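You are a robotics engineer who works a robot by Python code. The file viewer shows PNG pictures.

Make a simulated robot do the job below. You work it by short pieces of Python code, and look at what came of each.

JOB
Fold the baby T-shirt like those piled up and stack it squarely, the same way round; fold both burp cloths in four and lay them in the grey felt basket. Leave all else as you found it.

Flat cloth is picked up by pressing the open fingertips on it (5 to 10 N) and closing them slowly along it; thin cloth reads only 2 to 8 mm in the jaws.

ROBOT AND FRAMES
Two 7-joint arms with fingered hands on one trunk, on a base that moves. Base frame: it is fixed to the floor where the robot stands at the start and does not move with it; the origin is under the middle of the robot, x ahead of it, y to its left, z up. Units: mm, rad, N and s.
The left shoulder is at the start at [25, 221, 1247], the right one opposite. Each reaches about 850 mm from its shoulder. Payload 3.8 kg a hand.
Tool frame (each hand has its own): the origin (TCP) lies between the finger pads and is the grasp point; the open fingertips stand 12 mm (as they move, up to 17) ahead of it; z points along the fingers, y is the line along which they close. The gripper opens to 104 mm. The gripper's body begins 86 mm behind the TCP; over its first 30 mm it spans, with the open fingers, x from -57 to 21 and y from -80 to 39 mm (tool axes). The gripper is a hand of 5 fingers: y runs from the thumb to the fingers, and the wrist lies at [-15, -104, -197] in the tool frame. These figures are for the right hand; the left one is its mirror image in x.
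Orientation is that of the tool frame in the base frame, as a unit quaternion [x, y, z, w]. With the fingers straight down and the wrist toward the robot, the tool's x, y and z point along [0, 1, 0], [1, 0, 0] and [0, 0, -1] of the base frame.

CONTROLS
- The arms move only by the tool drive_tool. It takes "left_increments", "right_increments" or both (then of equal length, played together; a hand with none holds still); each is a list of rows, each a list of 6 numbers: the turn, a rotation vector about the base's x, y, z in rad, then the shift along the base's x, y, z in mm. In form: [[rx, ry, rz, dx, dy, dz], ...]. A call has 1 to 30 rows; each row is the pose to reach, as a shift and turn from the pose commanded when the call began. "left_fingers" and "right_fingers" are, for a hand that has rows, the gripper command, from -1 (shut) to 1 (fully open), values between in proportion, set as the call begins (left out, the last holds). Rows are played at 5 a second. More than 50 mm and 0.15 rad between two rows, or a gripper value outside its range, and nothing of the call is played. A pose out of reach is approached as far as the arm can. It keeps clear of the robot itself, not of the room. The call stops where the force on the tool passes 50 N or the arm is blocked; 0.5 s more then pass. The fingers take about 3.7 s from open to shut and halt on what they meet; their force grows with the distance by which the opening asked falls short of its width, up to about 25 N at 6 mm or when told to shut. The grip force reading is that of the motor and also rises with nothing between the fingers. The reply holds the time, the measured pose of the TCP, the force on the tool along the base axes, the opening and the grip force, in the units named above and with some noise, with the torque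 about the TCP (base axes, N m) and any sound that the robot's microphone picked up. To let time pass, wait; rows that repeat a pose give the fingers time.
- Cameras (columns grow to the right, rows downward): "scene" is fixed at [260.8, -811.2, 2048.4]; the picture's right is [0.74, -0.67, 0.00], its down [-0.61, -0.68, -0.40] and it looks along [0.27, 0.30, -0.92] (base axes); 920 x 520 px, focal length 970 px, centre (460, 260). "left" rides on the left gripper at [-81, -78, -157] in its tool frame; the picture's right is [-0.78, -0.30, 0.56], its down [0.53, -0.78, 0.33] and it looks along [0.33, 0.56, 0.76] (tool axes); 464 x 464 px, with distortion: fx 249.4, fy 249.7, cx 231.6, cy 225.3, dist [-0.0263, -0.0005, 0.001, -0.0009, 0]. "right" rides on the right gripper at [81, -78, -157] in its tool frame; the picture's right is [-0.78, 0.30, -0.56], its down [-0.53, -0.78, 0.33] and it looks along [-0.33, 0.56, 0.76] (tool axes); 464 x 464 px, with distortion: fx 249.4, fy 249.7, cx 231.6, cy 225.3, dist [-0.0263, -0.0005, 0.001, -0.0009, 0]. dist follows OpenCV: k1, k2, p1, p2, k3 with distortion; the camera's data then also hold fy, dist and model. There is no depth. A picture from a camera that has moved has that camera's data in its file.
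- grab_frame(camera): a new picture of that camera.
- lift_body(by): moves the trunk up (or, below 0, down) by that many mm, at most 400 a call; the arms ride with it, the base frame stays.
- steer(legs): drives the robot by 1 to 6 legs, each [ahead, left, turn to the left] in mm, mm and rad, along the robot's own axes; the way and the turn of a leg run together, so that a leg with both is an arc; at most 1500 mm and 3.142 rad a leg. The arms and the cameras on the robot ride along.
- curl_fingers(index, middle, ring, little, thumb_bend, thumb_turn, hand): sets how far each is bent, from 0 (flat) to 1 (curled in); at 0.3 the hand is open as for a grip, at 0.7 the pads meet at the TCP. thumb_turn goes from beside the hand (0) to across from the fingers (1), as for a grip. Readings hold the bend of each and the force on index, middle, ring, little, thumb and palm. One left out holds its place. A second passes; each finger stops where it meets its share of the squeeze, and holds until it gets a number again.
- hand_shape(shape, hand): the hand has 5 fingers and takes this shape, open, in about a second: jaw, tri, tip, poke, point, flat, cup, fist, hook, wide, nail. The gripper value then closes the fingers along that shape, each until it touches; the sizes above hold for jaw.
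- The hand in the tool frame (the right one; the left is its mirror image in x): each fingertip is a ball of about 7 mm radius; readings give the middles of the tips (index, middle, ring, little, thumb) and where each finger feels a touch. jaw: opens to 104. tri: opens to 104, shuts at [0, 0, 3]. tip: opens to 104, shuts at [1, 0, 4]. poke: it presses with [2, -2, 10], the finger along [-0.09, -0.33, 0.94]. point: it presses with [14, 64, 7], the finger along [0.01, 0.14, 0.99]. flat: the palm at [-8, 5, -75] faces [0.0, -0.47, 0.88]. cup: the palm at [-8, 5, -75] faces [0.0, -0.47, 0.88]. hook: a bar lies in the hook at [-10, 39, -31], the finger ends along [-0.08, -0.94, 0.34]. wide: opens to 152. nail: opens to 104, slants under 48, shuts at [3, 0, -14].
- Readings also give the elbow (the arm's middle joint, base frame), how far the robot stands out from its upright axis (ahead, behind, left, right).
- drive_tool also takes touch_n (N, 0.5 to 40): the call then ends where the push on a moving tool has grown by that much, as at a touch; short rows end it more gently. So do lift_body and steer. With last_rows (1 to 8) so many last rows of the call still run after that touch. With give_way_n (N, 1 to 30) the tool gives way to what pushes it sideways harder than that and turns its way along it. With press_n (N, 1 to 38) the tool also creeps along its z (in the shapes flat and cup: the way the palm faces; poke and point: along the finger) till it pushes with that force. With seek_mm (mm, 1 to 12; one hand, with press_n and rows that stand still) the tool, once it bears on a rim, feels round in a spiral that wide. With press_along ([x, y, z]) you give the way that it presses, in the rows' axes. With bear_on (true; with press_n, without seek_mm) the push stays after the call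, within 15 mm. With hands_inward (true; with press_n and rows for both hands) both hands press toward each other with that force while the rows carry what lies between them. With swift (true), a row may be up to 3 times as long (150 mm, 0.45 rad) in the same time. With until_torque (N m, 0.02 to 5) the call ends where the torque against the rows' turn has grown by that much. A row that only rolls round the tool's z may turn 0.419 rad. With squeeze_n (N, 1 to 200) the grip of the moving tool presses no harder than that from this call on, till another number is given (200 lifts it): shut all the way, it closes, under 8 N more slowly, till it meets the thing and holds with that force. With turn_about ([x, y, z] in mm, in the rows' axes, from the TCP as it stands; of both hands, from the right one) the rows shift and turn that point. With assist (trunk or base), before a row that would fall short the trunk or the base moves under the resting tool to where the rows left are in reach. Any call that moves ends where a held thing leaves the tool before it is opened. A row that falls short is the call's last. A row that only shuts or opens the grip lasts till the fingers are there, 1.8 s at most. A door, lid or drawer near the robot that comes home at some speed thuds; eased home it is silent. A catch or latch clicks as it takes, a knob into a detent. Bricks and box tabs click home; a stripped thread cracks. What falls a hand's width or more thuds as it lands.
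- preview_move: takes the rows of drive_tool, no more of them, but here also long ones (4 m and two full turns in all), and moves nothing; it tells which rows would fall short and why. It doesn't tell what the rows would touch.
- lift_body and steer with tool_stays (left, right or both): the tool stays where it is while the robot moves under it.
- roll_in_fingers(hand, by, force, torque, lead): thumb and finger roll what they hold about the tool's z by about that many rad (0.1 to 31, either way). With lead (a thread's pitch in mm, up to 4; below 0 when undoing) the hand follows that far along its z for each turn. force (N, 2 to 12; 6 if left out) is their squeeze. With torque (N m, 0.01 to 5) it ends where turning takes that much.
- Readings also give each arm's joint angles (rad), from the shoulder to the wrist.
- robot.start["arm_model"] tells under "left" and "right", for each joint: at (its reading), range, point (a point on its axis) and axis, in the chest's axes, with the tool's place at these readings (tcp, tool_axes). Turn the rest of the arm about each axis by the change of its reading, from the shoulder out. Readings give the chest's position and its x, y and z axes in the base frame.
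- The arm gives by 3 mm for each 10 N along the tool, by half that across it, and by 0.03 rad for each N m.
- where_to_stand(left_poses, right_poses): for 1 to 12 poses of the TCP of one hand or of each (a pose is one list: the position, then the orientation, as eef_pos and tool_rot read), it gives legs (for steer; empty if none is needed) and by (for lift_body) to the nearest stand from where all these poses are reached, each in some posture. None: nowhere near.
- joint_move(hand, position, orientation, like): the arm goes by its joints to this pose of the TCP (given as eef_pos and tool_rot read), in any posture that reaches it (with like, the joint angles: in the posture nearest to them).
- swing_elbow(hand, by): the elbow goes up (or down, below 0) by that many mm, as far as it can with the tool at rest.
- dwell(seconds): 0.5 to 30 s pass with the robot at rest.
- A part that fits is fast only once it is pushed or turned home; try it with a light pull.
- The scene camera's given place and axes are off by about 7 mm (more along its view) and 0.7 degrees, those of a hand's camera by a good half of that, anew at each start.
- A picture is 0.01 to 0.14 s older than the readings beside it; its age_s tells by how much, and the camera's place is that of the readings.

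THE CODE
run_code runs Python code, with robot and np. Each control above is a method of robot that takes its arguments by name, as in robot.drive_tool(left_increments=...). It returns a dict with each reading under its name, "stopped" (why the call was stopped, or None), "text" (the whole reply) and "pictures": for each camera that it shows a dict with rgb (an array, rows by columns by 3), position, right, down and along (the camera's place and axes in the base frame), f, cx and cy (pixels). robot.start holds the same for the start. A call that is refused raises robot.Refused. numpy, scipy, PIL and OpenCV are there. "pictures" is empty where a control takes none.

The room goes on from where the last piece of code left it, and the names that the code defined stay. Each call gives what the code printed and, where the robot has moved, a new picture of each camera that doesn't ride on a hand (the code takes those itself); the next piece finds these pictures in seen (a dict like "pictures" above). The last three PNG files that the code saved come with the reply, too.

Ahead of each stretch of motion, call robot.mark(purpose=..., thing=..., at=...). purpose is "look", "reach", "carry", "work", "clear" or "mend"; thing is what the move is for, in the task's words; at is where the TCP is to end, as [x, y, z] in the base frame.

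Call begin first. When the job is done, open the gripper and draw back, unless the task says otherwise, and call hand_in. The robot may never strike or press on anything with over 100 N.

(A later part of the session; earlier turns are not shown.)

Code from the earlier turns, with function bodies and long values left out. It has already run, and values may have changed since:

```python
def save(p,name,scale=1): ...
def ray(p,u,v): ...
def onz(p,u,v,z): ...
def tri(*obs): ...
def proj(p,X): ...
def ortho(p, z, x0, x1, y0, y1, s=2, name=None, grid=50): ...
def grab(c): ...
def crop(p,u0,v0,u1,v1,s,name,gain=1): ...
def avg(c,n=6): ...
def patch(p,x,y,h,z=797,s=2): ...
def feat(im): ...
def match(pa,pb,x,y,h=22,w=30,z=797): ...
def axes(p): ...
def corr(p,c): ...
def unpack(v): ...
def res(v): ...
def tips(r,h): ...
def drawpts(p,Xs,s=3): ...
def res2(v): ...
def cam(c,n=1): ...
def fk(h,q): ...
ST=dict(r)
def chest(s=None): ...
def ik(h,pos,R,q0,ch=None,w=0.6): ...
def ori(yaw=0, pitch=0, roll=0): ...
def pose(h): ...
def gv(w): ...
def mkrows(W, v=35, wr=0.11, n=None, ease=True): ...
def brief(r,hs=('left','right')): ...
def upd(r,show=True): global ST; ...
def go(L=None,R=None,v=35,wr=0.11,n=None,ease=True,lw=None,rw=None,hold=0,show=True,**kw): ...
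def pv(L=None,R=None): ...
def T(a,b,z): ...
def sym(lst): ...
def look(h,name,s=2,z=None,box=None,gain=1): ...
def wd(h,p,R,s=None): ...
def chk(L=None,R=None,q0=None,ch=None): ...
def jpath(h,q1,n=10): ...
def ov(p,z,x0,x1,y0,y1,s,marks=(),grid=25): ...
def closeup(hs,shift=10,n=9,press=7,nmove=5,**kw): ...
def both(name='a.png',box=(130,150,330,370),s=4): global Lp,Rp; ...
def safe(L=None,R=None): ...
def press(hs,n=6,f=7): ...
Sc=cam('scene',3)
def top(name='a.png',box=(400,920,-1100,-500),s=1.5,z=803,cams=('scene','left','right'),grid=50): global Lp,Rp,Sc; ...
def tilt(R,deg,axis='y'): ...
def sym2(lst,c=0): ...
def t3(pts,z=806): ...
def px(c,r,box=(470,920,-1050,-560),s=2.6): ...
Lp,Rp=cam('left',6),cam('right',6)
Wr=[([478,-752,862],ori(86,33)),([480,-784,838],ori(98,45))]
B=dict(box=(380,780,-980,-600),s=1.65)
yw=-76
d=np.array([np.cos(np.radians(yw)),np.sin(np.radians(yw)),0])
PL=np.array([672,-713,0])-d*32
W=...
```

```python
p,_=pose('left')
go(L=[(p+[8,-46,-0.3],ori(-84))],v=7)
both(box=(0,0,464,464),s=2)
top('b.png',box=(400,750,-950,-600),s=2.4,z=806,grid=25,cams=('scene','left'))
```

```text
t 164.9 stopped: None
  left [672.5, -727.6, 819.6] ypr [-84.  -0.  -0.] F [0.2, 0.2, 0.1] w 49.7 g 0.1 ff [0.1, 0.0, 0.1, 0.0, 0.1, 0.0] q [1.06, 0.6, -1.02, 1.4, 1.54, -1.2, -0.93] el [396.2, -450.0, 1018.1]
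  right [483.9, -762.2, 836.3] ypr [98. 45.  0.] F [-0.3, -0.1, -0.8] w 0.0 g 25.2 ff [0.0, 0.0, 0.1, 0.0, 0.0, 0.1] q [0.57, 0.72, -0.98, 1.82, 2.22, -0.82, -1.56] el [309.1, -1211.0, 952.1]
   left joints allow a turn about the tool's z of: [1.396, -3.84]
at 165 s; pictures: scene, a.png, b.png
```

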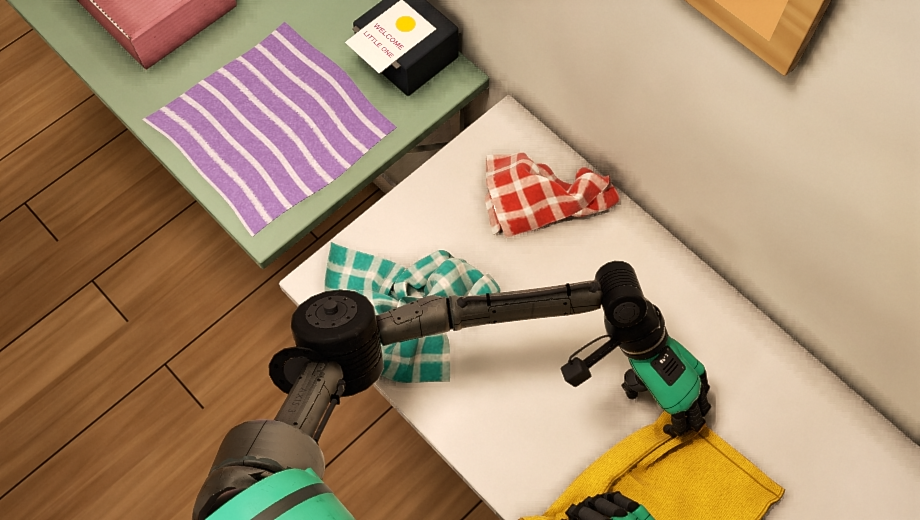

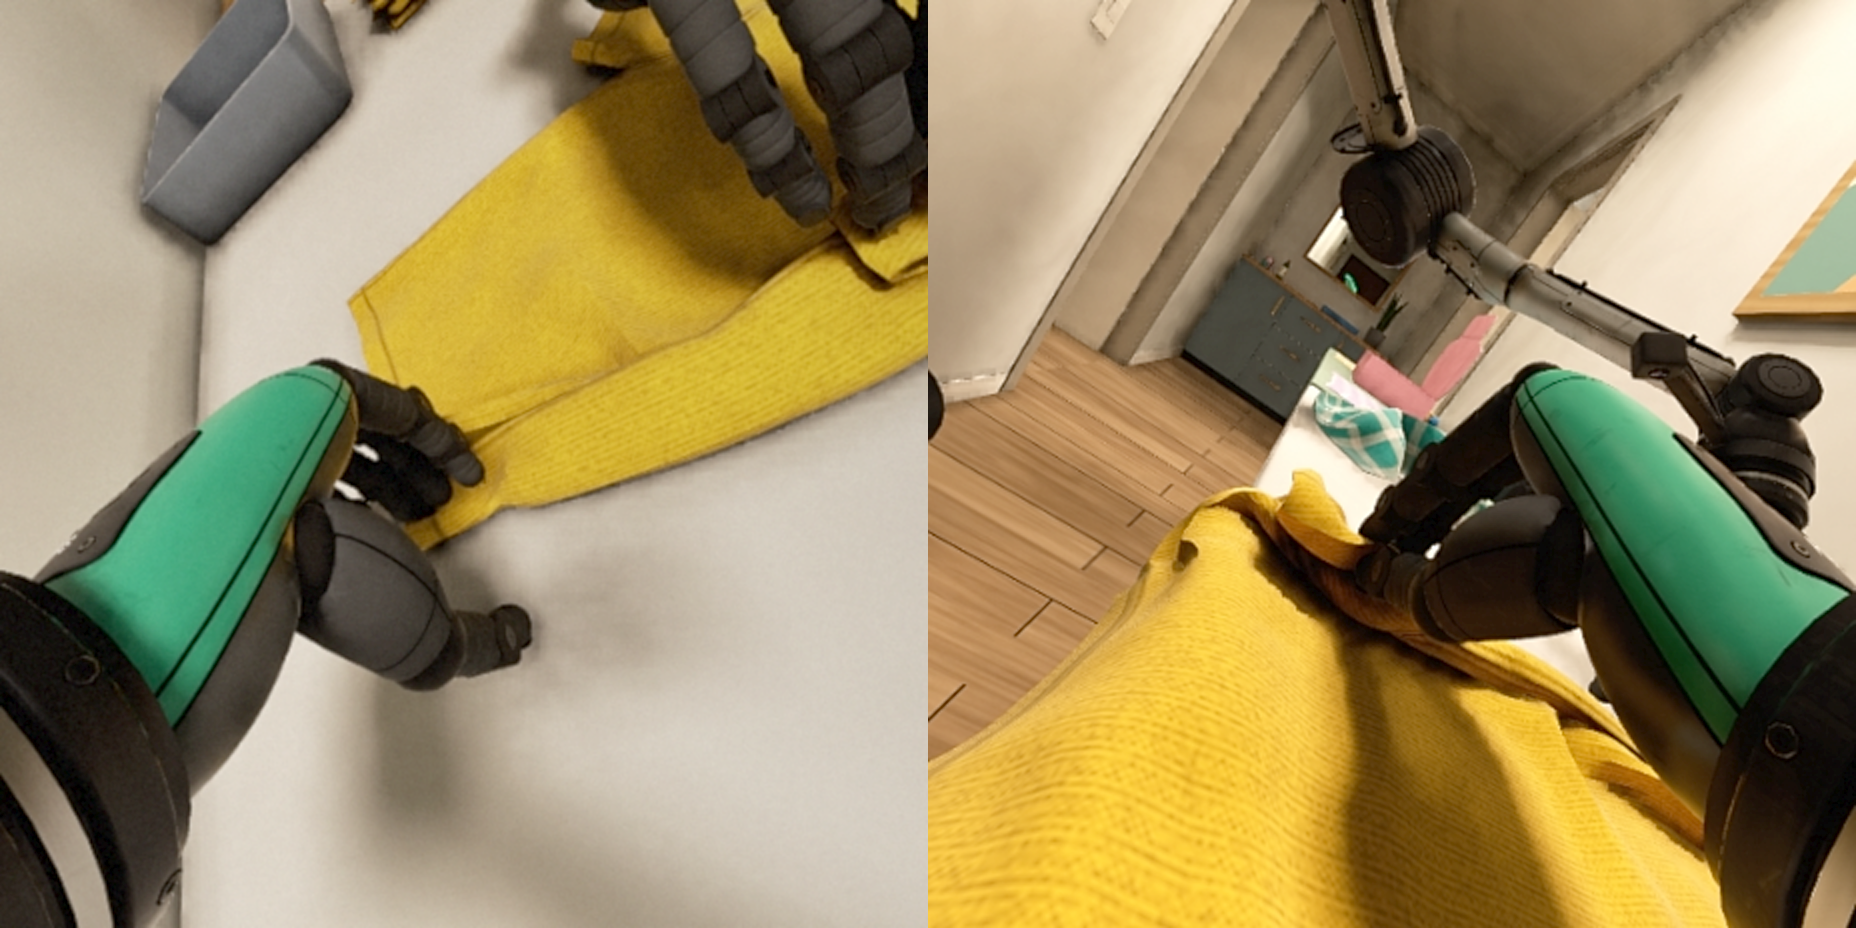

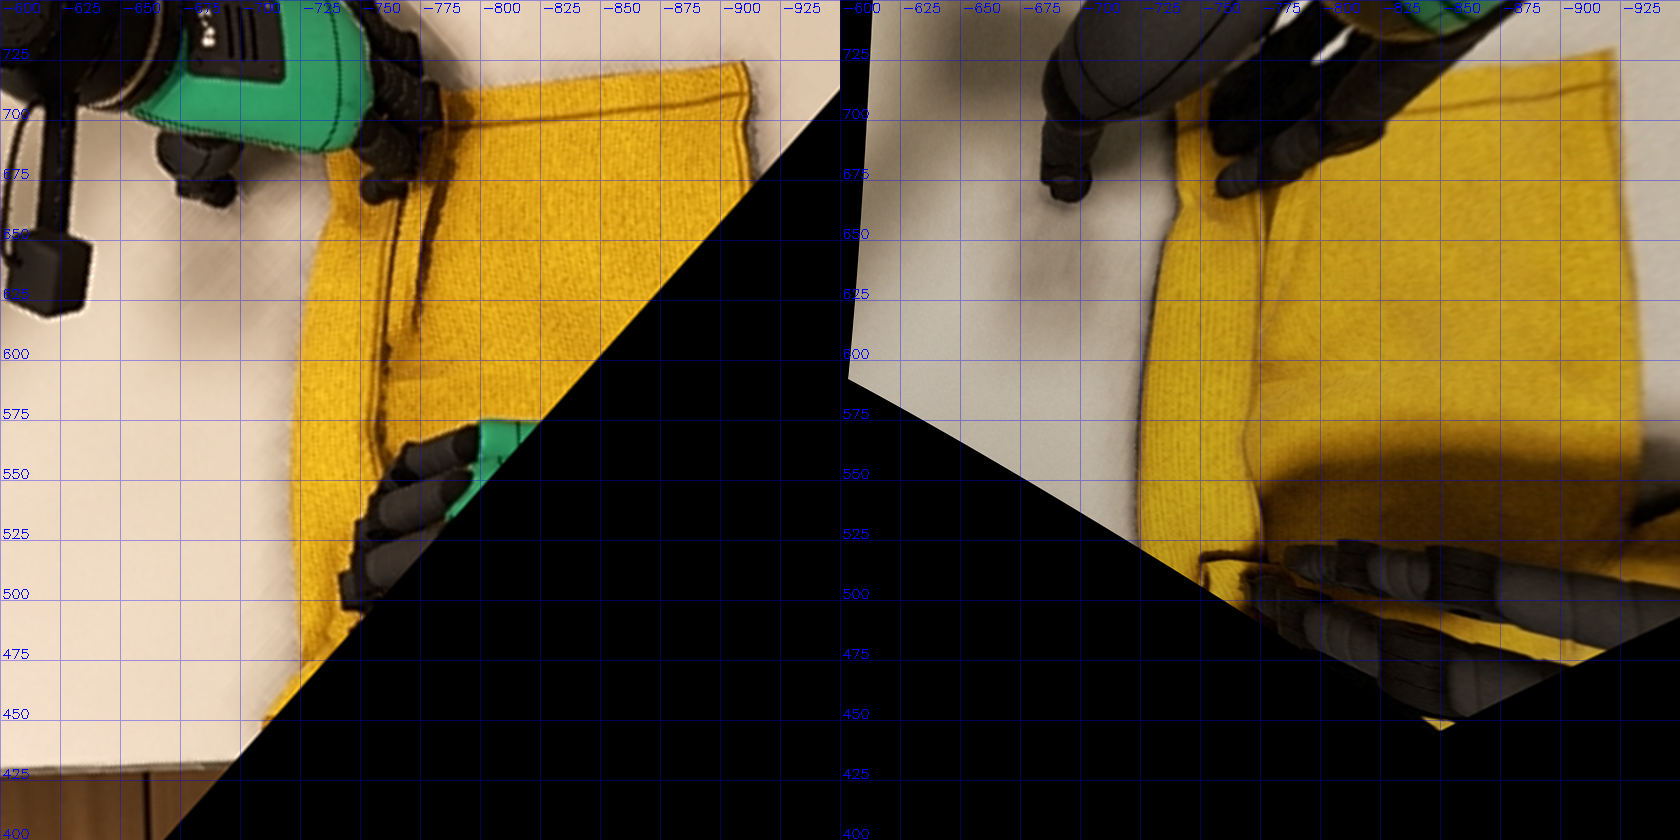

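```python
robot.mark(purpose="mend",thing="baby T-shirt (left flap at the hem)",at=[672,-680,850])
p,_=pose('left')
go(L=[(p+[-2,46,-0.5],ori(-80)),(p+[-2,52,3],ori(-80)),(p+[0,52,40],ori(-80))],v=10,show=False)
Wr=[([488,-752,880],ori(90,32))]
assert safe(R=Wr)
go(R=Wr,v=10)
both(box=(0,0,464,464),s=2)
top('b.png',box=(400,750,-950,-600),s=2.4,z=806,grid=25,cams=('scene','left'))
```

```text
t 169.4 stopped: None
  left [672.8, -676.6, 859.3] ypr [-80.   0.  -0.] F [0.2, -0.1, -0.4] w 49.4 g 0.1 ff [0.0, 0.0, 0.1, 0.0, 0.0, 0.0] q [1.06, 0.73, -0.94, 1.49, 1.59, -1.25, -0.88] el [379.1, -416.1, 1033.0]
  right [488.6, -752.2, 880.1] ypr [90. 32. -0.] F [0.0, -0.1, -0.6] w 0.0 g 25.1 ff [0.1, 0.0, 0.0, 0.0, 0.0, 0.1] q [0.87, 0.84, -1.2, 2.09, 1.78, -0.55, -0.89] el [346.0, -1236.1, 1006.0]
   right joints allow a turn about the tool's z of: [0.175, -2.967]
at 170 s; pictures: scene, a.png, b.png
```

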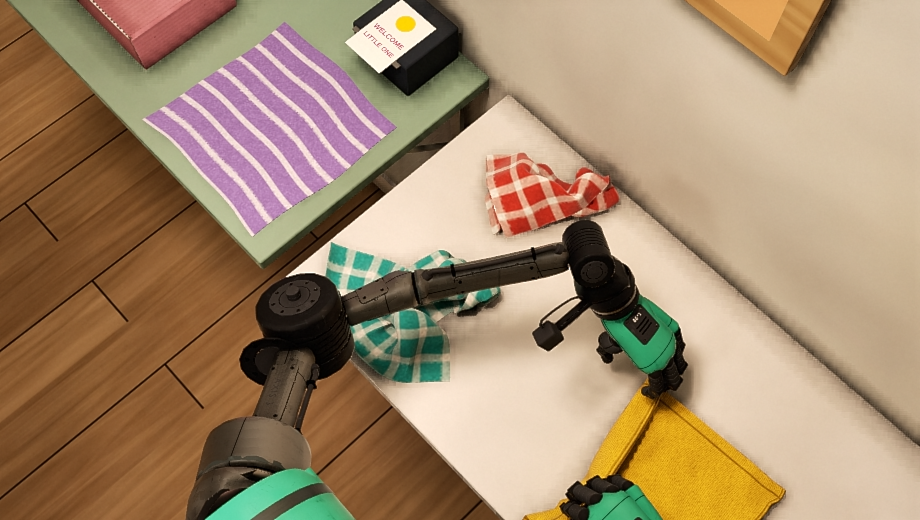

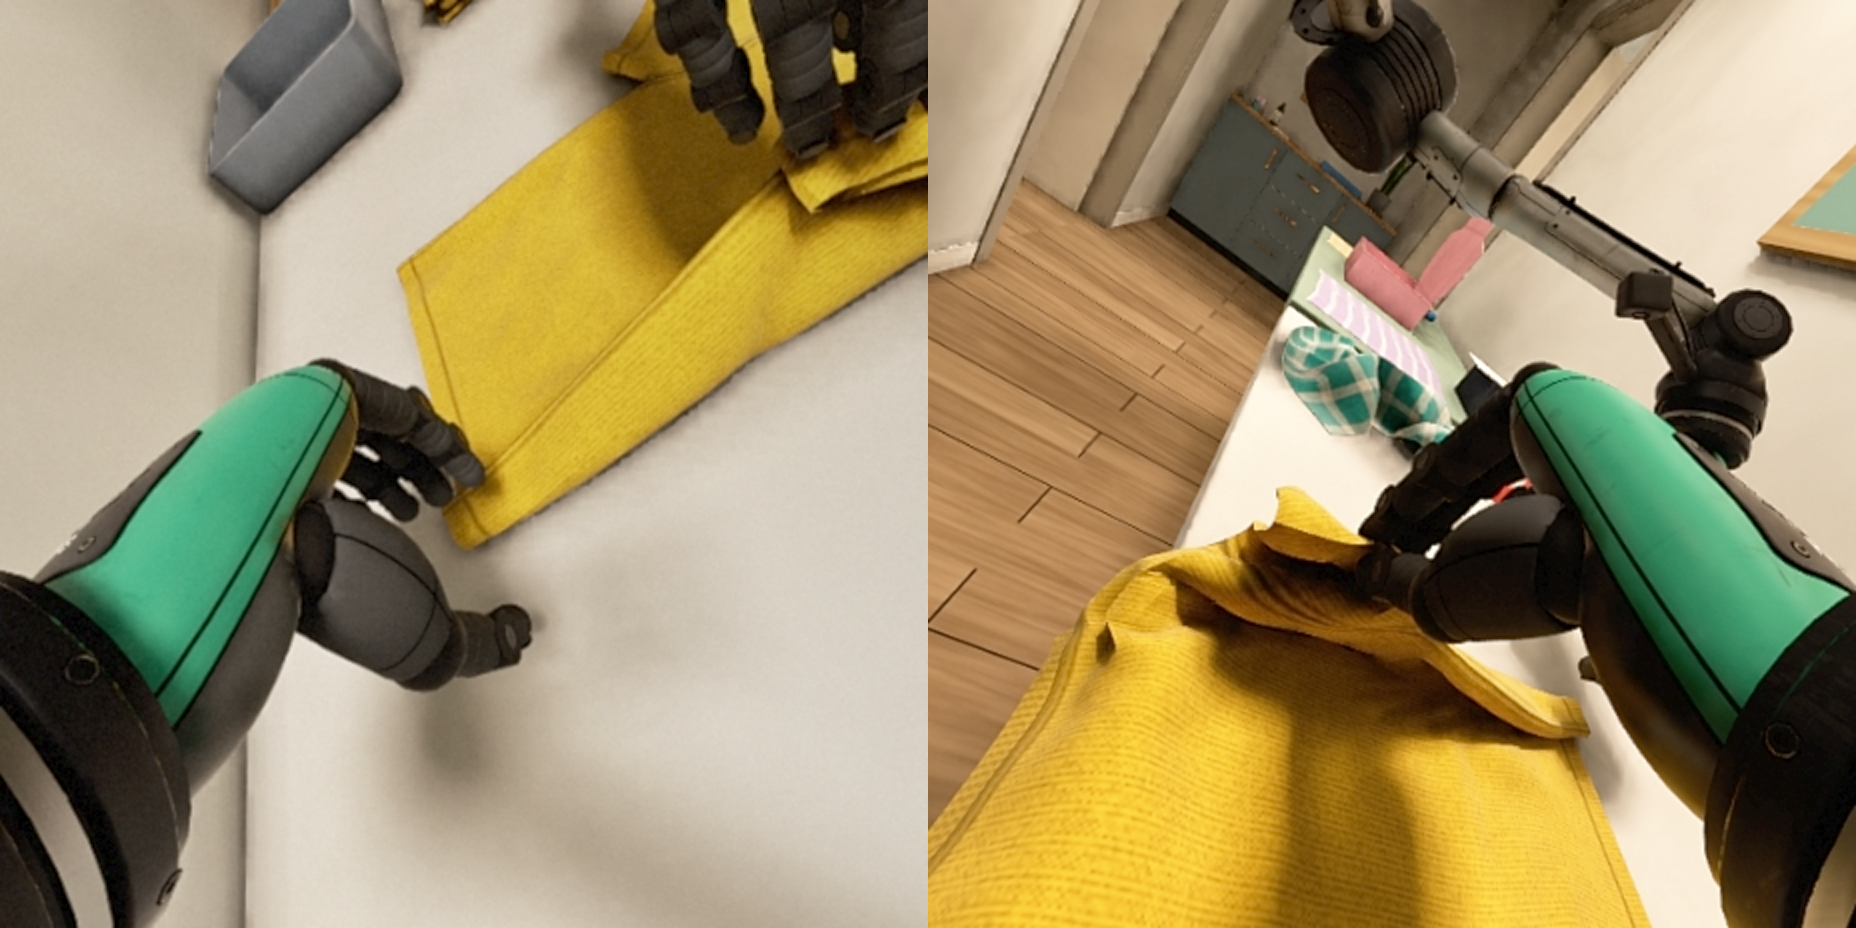

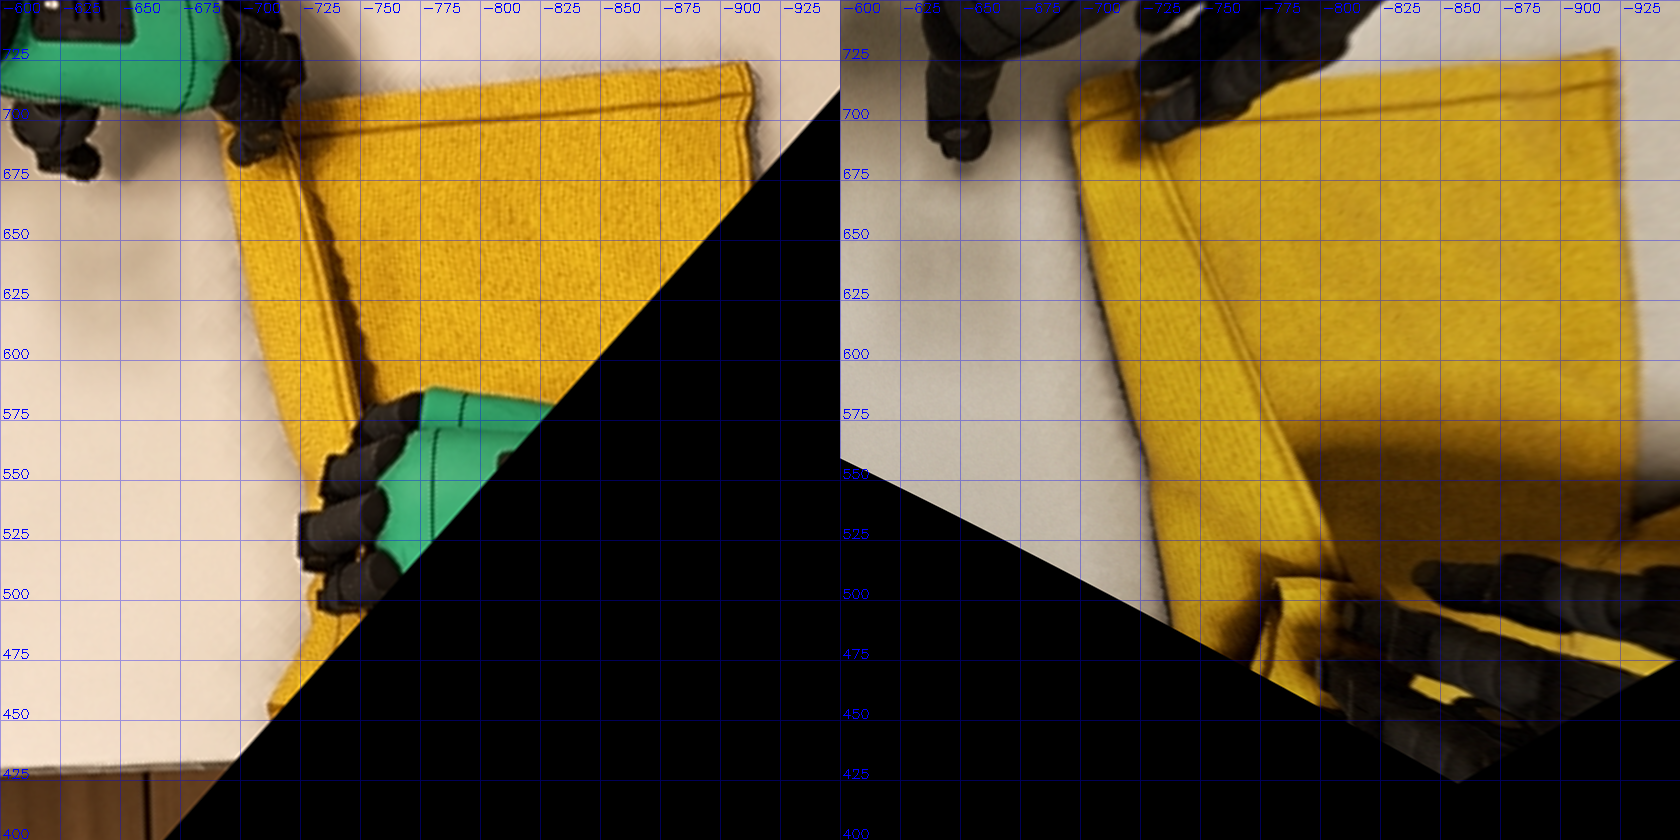

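```python
Wl=[([648,-718,852],ori(-76)),([645,-724,819],ori(-76))]
assert safe(L=Wl)
go(L=Wl,v=9,lw=60,show=False)
both('b.png',box=(0,0,464,464),s=2)
rows=[[0,0,0,0,min(6,0.8*i),float(np.clip((i-5)*2.6,0,15))] for i in range(1,14)]
upd(robot.drive_tool(left_increments=rows,left_fingers=-1));print(ST['left_fingertips'])
both(box=(0,0,464,464),s=2)
```

```text
t 178.2 stopped: None
  left [644.6, -717.3, 834.3] ypr [-76.  -0.  -0.] F [0.1, -0.2, -0.5] w 0.0 g 25.0 ff [0.0, 0.1, 0.0, 0.0, 0.0, 0.0] q [1.0, 0.73, -1.01, 1.63, 1.47, -1.13, -0.68] el [371.2, -416.2, 1021.1]
  right [488.4, -752.2, 880.1] ypr [90. 32. -1.] F [-0.2, 0.0, -0.7] w 0.0 g 25.1 ff [0.0, 0.0, 0.0, 0.0, 0.0, 0.0] q [0.86, 0.84, -1.2, 2.09, 1.78, -0.55, -0.89] el [346.0, -1236.1, 1006.0]
   left joints allow a turn about the tool's z of: [2.443, -3.316]
[[-6.6, 3.8, 5.4], [11.0, 2.4, 3.6], [27.6, 0.2, -0.6], [42.7, 2.7, -13.3], [-0.2, -9.9, 3.4]]
at 178 s; pictures: scene, b.png, a.png
```

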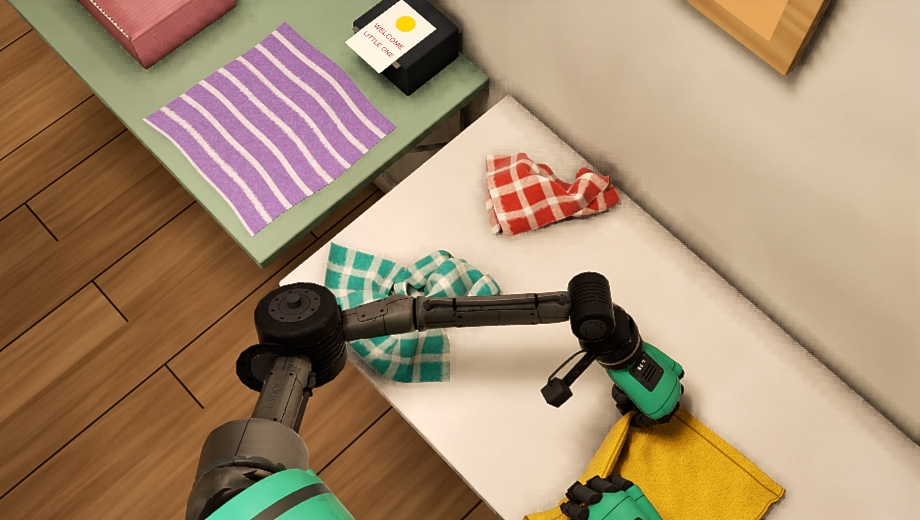

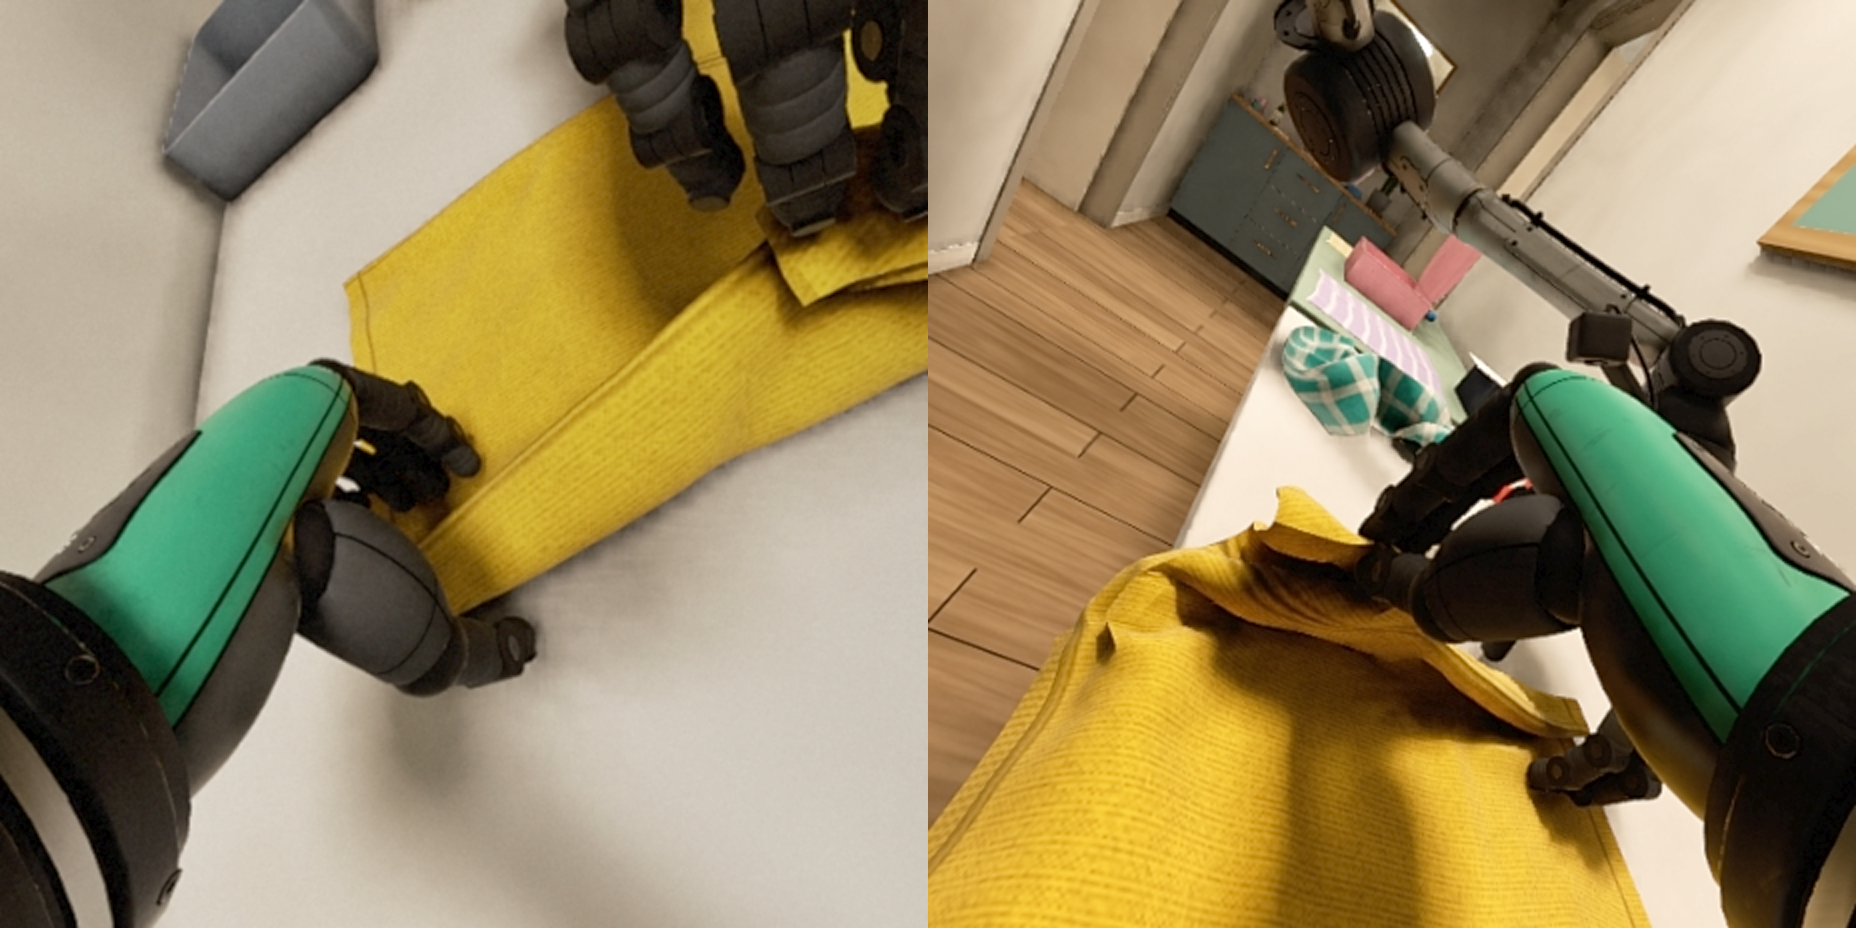

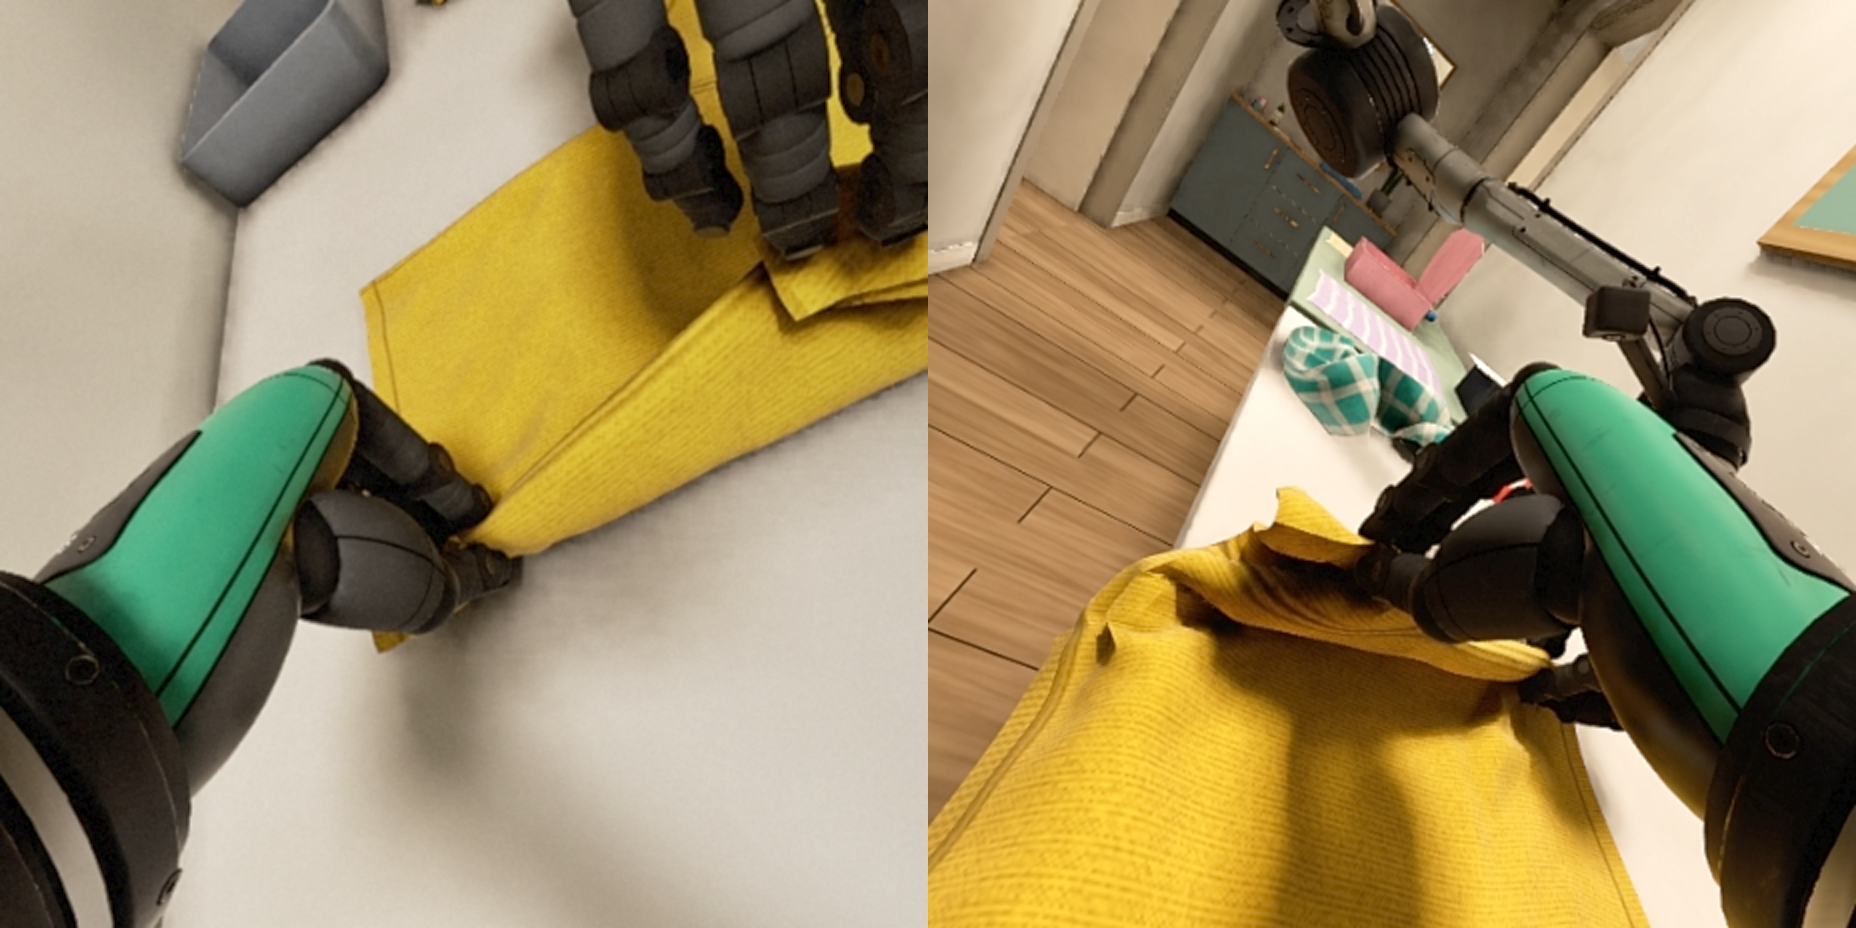

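```python
robot.mark(purpose="work",thing="baby T-shirt (fold left side in)",at=[654,-760,830])
W=dict(L=[([649,-738,842],ori(-85,-6)),([654,-760,830],ori(-93,-14))],R=[([489,-762,862],ori(94,38)),([489,-767,837],ori(98,45))])
assert safe(**W)
go(**W,v=8,wr=0.05)
both(box=(0,0,464,464),s=2)
top('b.png',box=(400,750,-950,-600),s=2.4,z=806,grid=25,cams=('scene','left'))
```

```text
t 180.4 stopped: None
  left [654.3, -760.0, 829.8] ypr [-93. -14.   0.] F [-0.1, 0.4, -0.1] w 0.0 g 24.8 ff [0.1, 0.0, 0.1, 0.0, 0.0, 0.1] q [1.18, 0.46, -1.15, 1.4, 1.38, -1.37, -0.83] el [426.0, -487.1, 1033.8]
  right [488.8, -767.1, 837.2] ypr [98. 45.  0.] F [0.2, 0.4, -0.7] w 0.0 g 24.8 ff [0.0, 0.0, 0.0, 0.1, 0.0, 0.0] q [0.57, 0.73, -0.97, 1.8, 2.23, -0.83, -1.56] el [310.0, -1212.0, 953.8]
   left joints allow a turn about the tool's z of: [1.222, -2.269] | right joints allow a turn about the tool's z of: [0.698, -2.269]
at 184 s; pictures: scene, a.png, b.png
```

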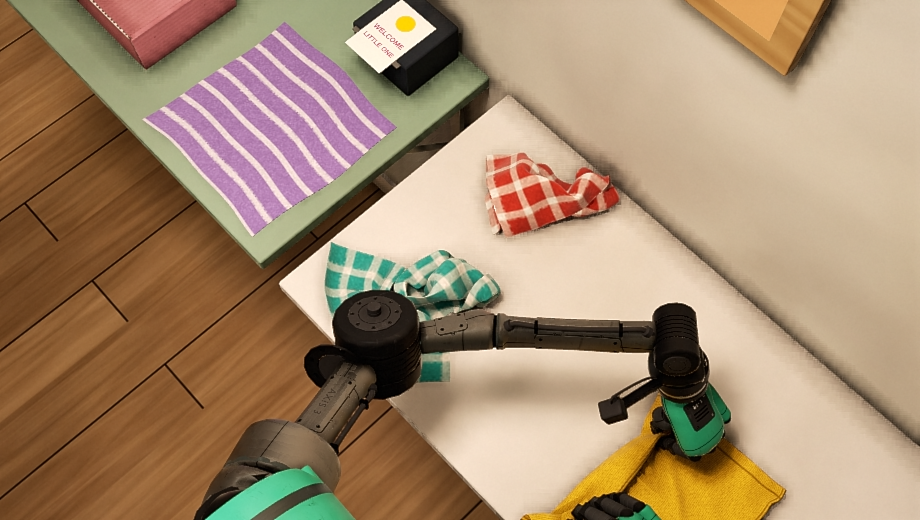

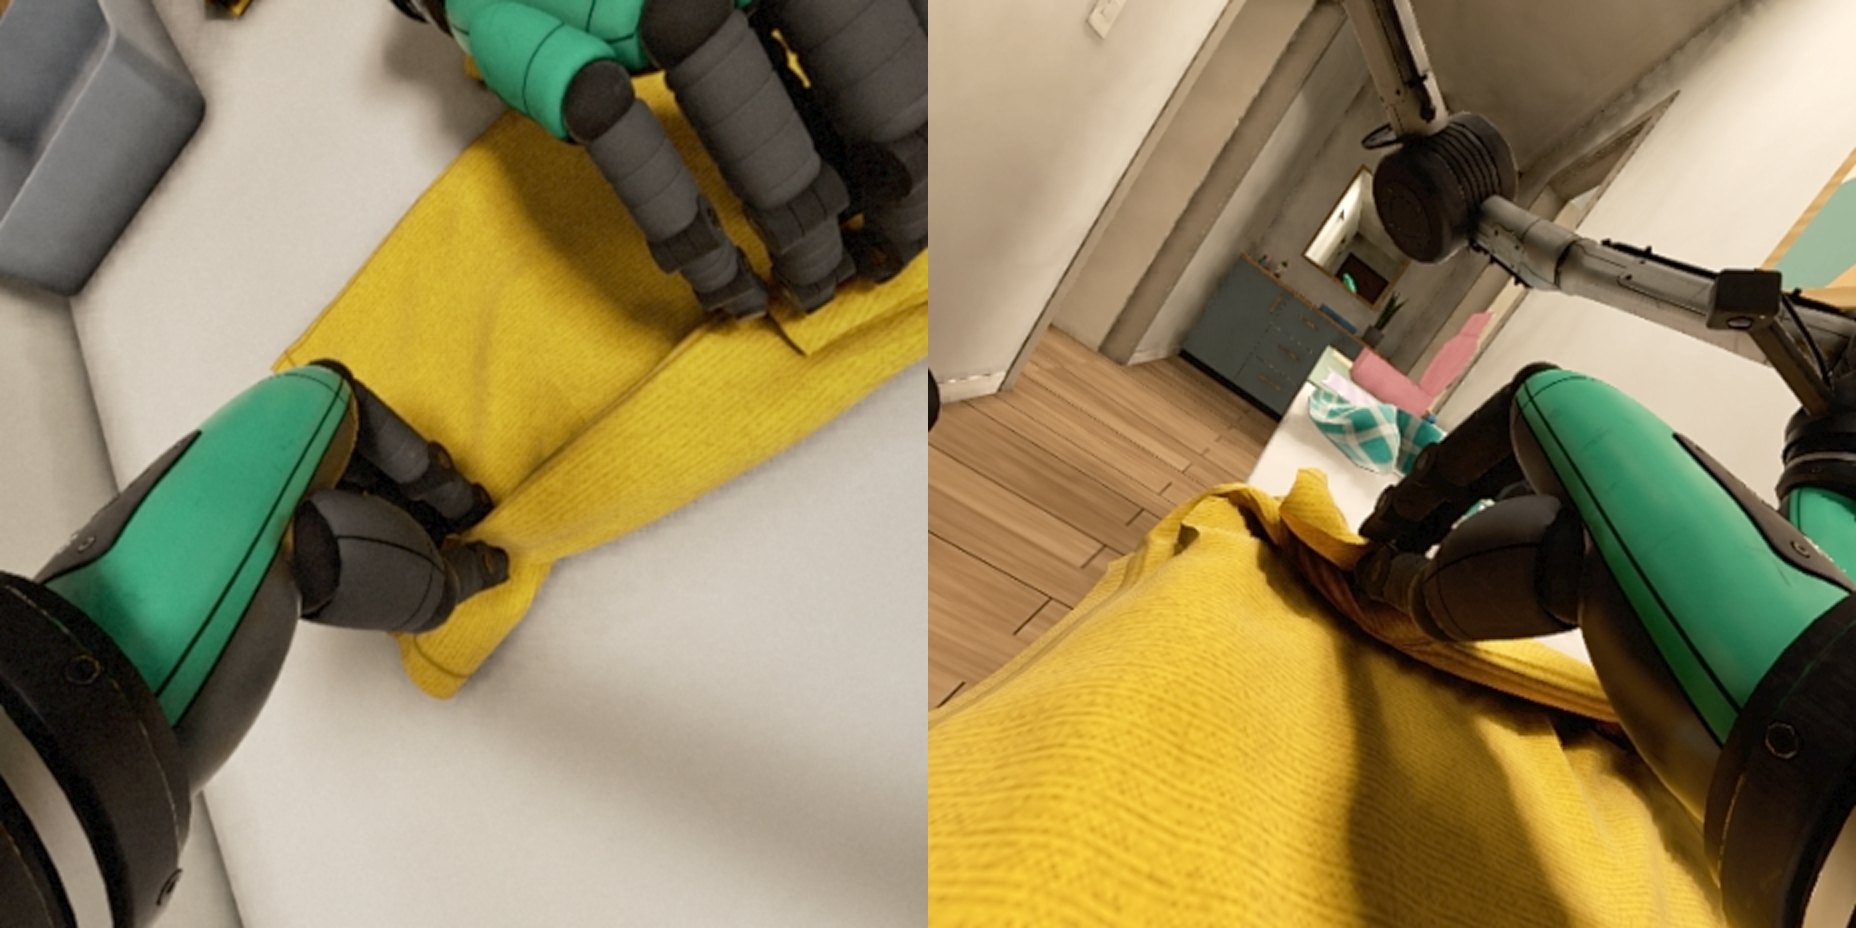

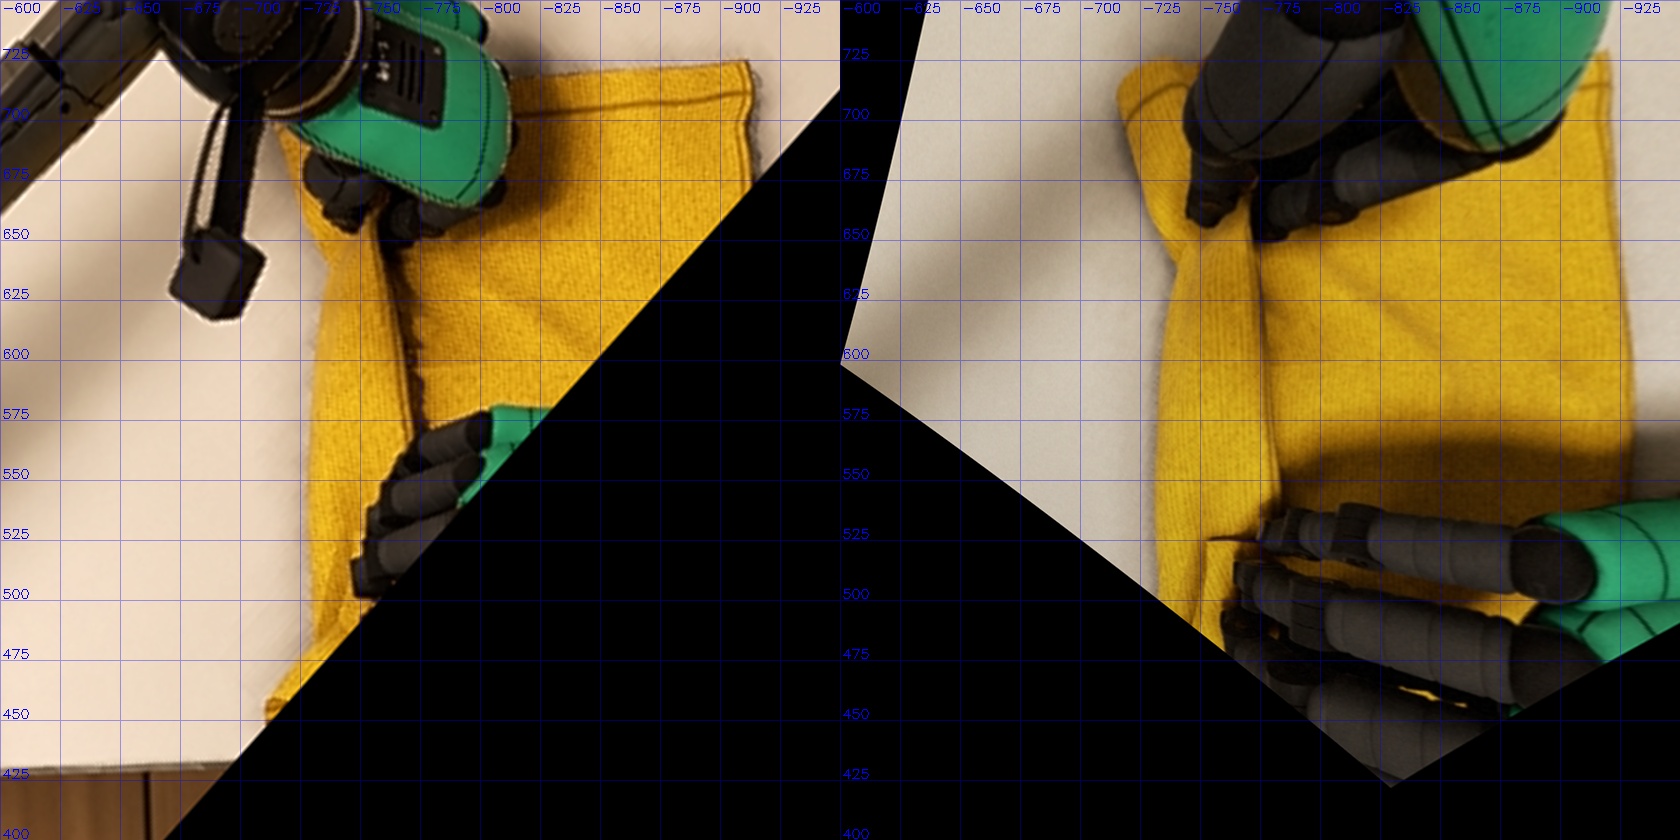

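```python
go(L=[([654,-748,828],None)],R=[([489,-759,838],None)],v=6,show=False)
robot.mark(purpose="clear",thing="baby T-shirt",at=[490,-850,890])
go(L=[([654,-752,830],None)],R=[([489,-764,842],None)],n=6,lw=30,rw=30,show=False)
both('b.png',box=(0,0,464,464),s=2)
W=dict(L=[([654,-762,860],ori(-90,-8)),([600,-700,910],ori(-75,0))],R=[([489,-800,858],ori(95,40)),([500,-900,900],ori(70,10))])
assert safe(**W)
go(**W,v=20)
top(box=(370,750,-1030,-650),s=1.65,z=806,grid=25)
```

```text
t 189.9 stopped: None
  left [599.5, -699.5, 910.9] ypr [-75.  -0.   0.] F [0.1, -0.2, -0.5] w 32.0 g 0.0 ff [0.0, 0.1, 0.1, 0.1, 0.1, 0.1] q [1.03, 0.91, -0.92, 1.92, 1.53, -1.22, -0.51] el [347.1, -378.1, 1049.0]
  right [500.6, -900.9, 900.0] ypr [70. 10. -0.] F [0.2, 0.3, -0.2] w 31.2 g 0.0 ff [0.0, 0.0, 0.0, 0.1, 0.0, 0.0] q [0.92, 1.27, -1.06, 2.37, 1.42, -0.75, -0.23] el [284.9, -1308.0, 1090.0]
   left joints allow a turn about the tool's z of: [2.793, -3.142] | right joints allow a turn about the tool's z of: [0.349, -3.316]
at 190 s; pictures: scene, b.png, a.png
```

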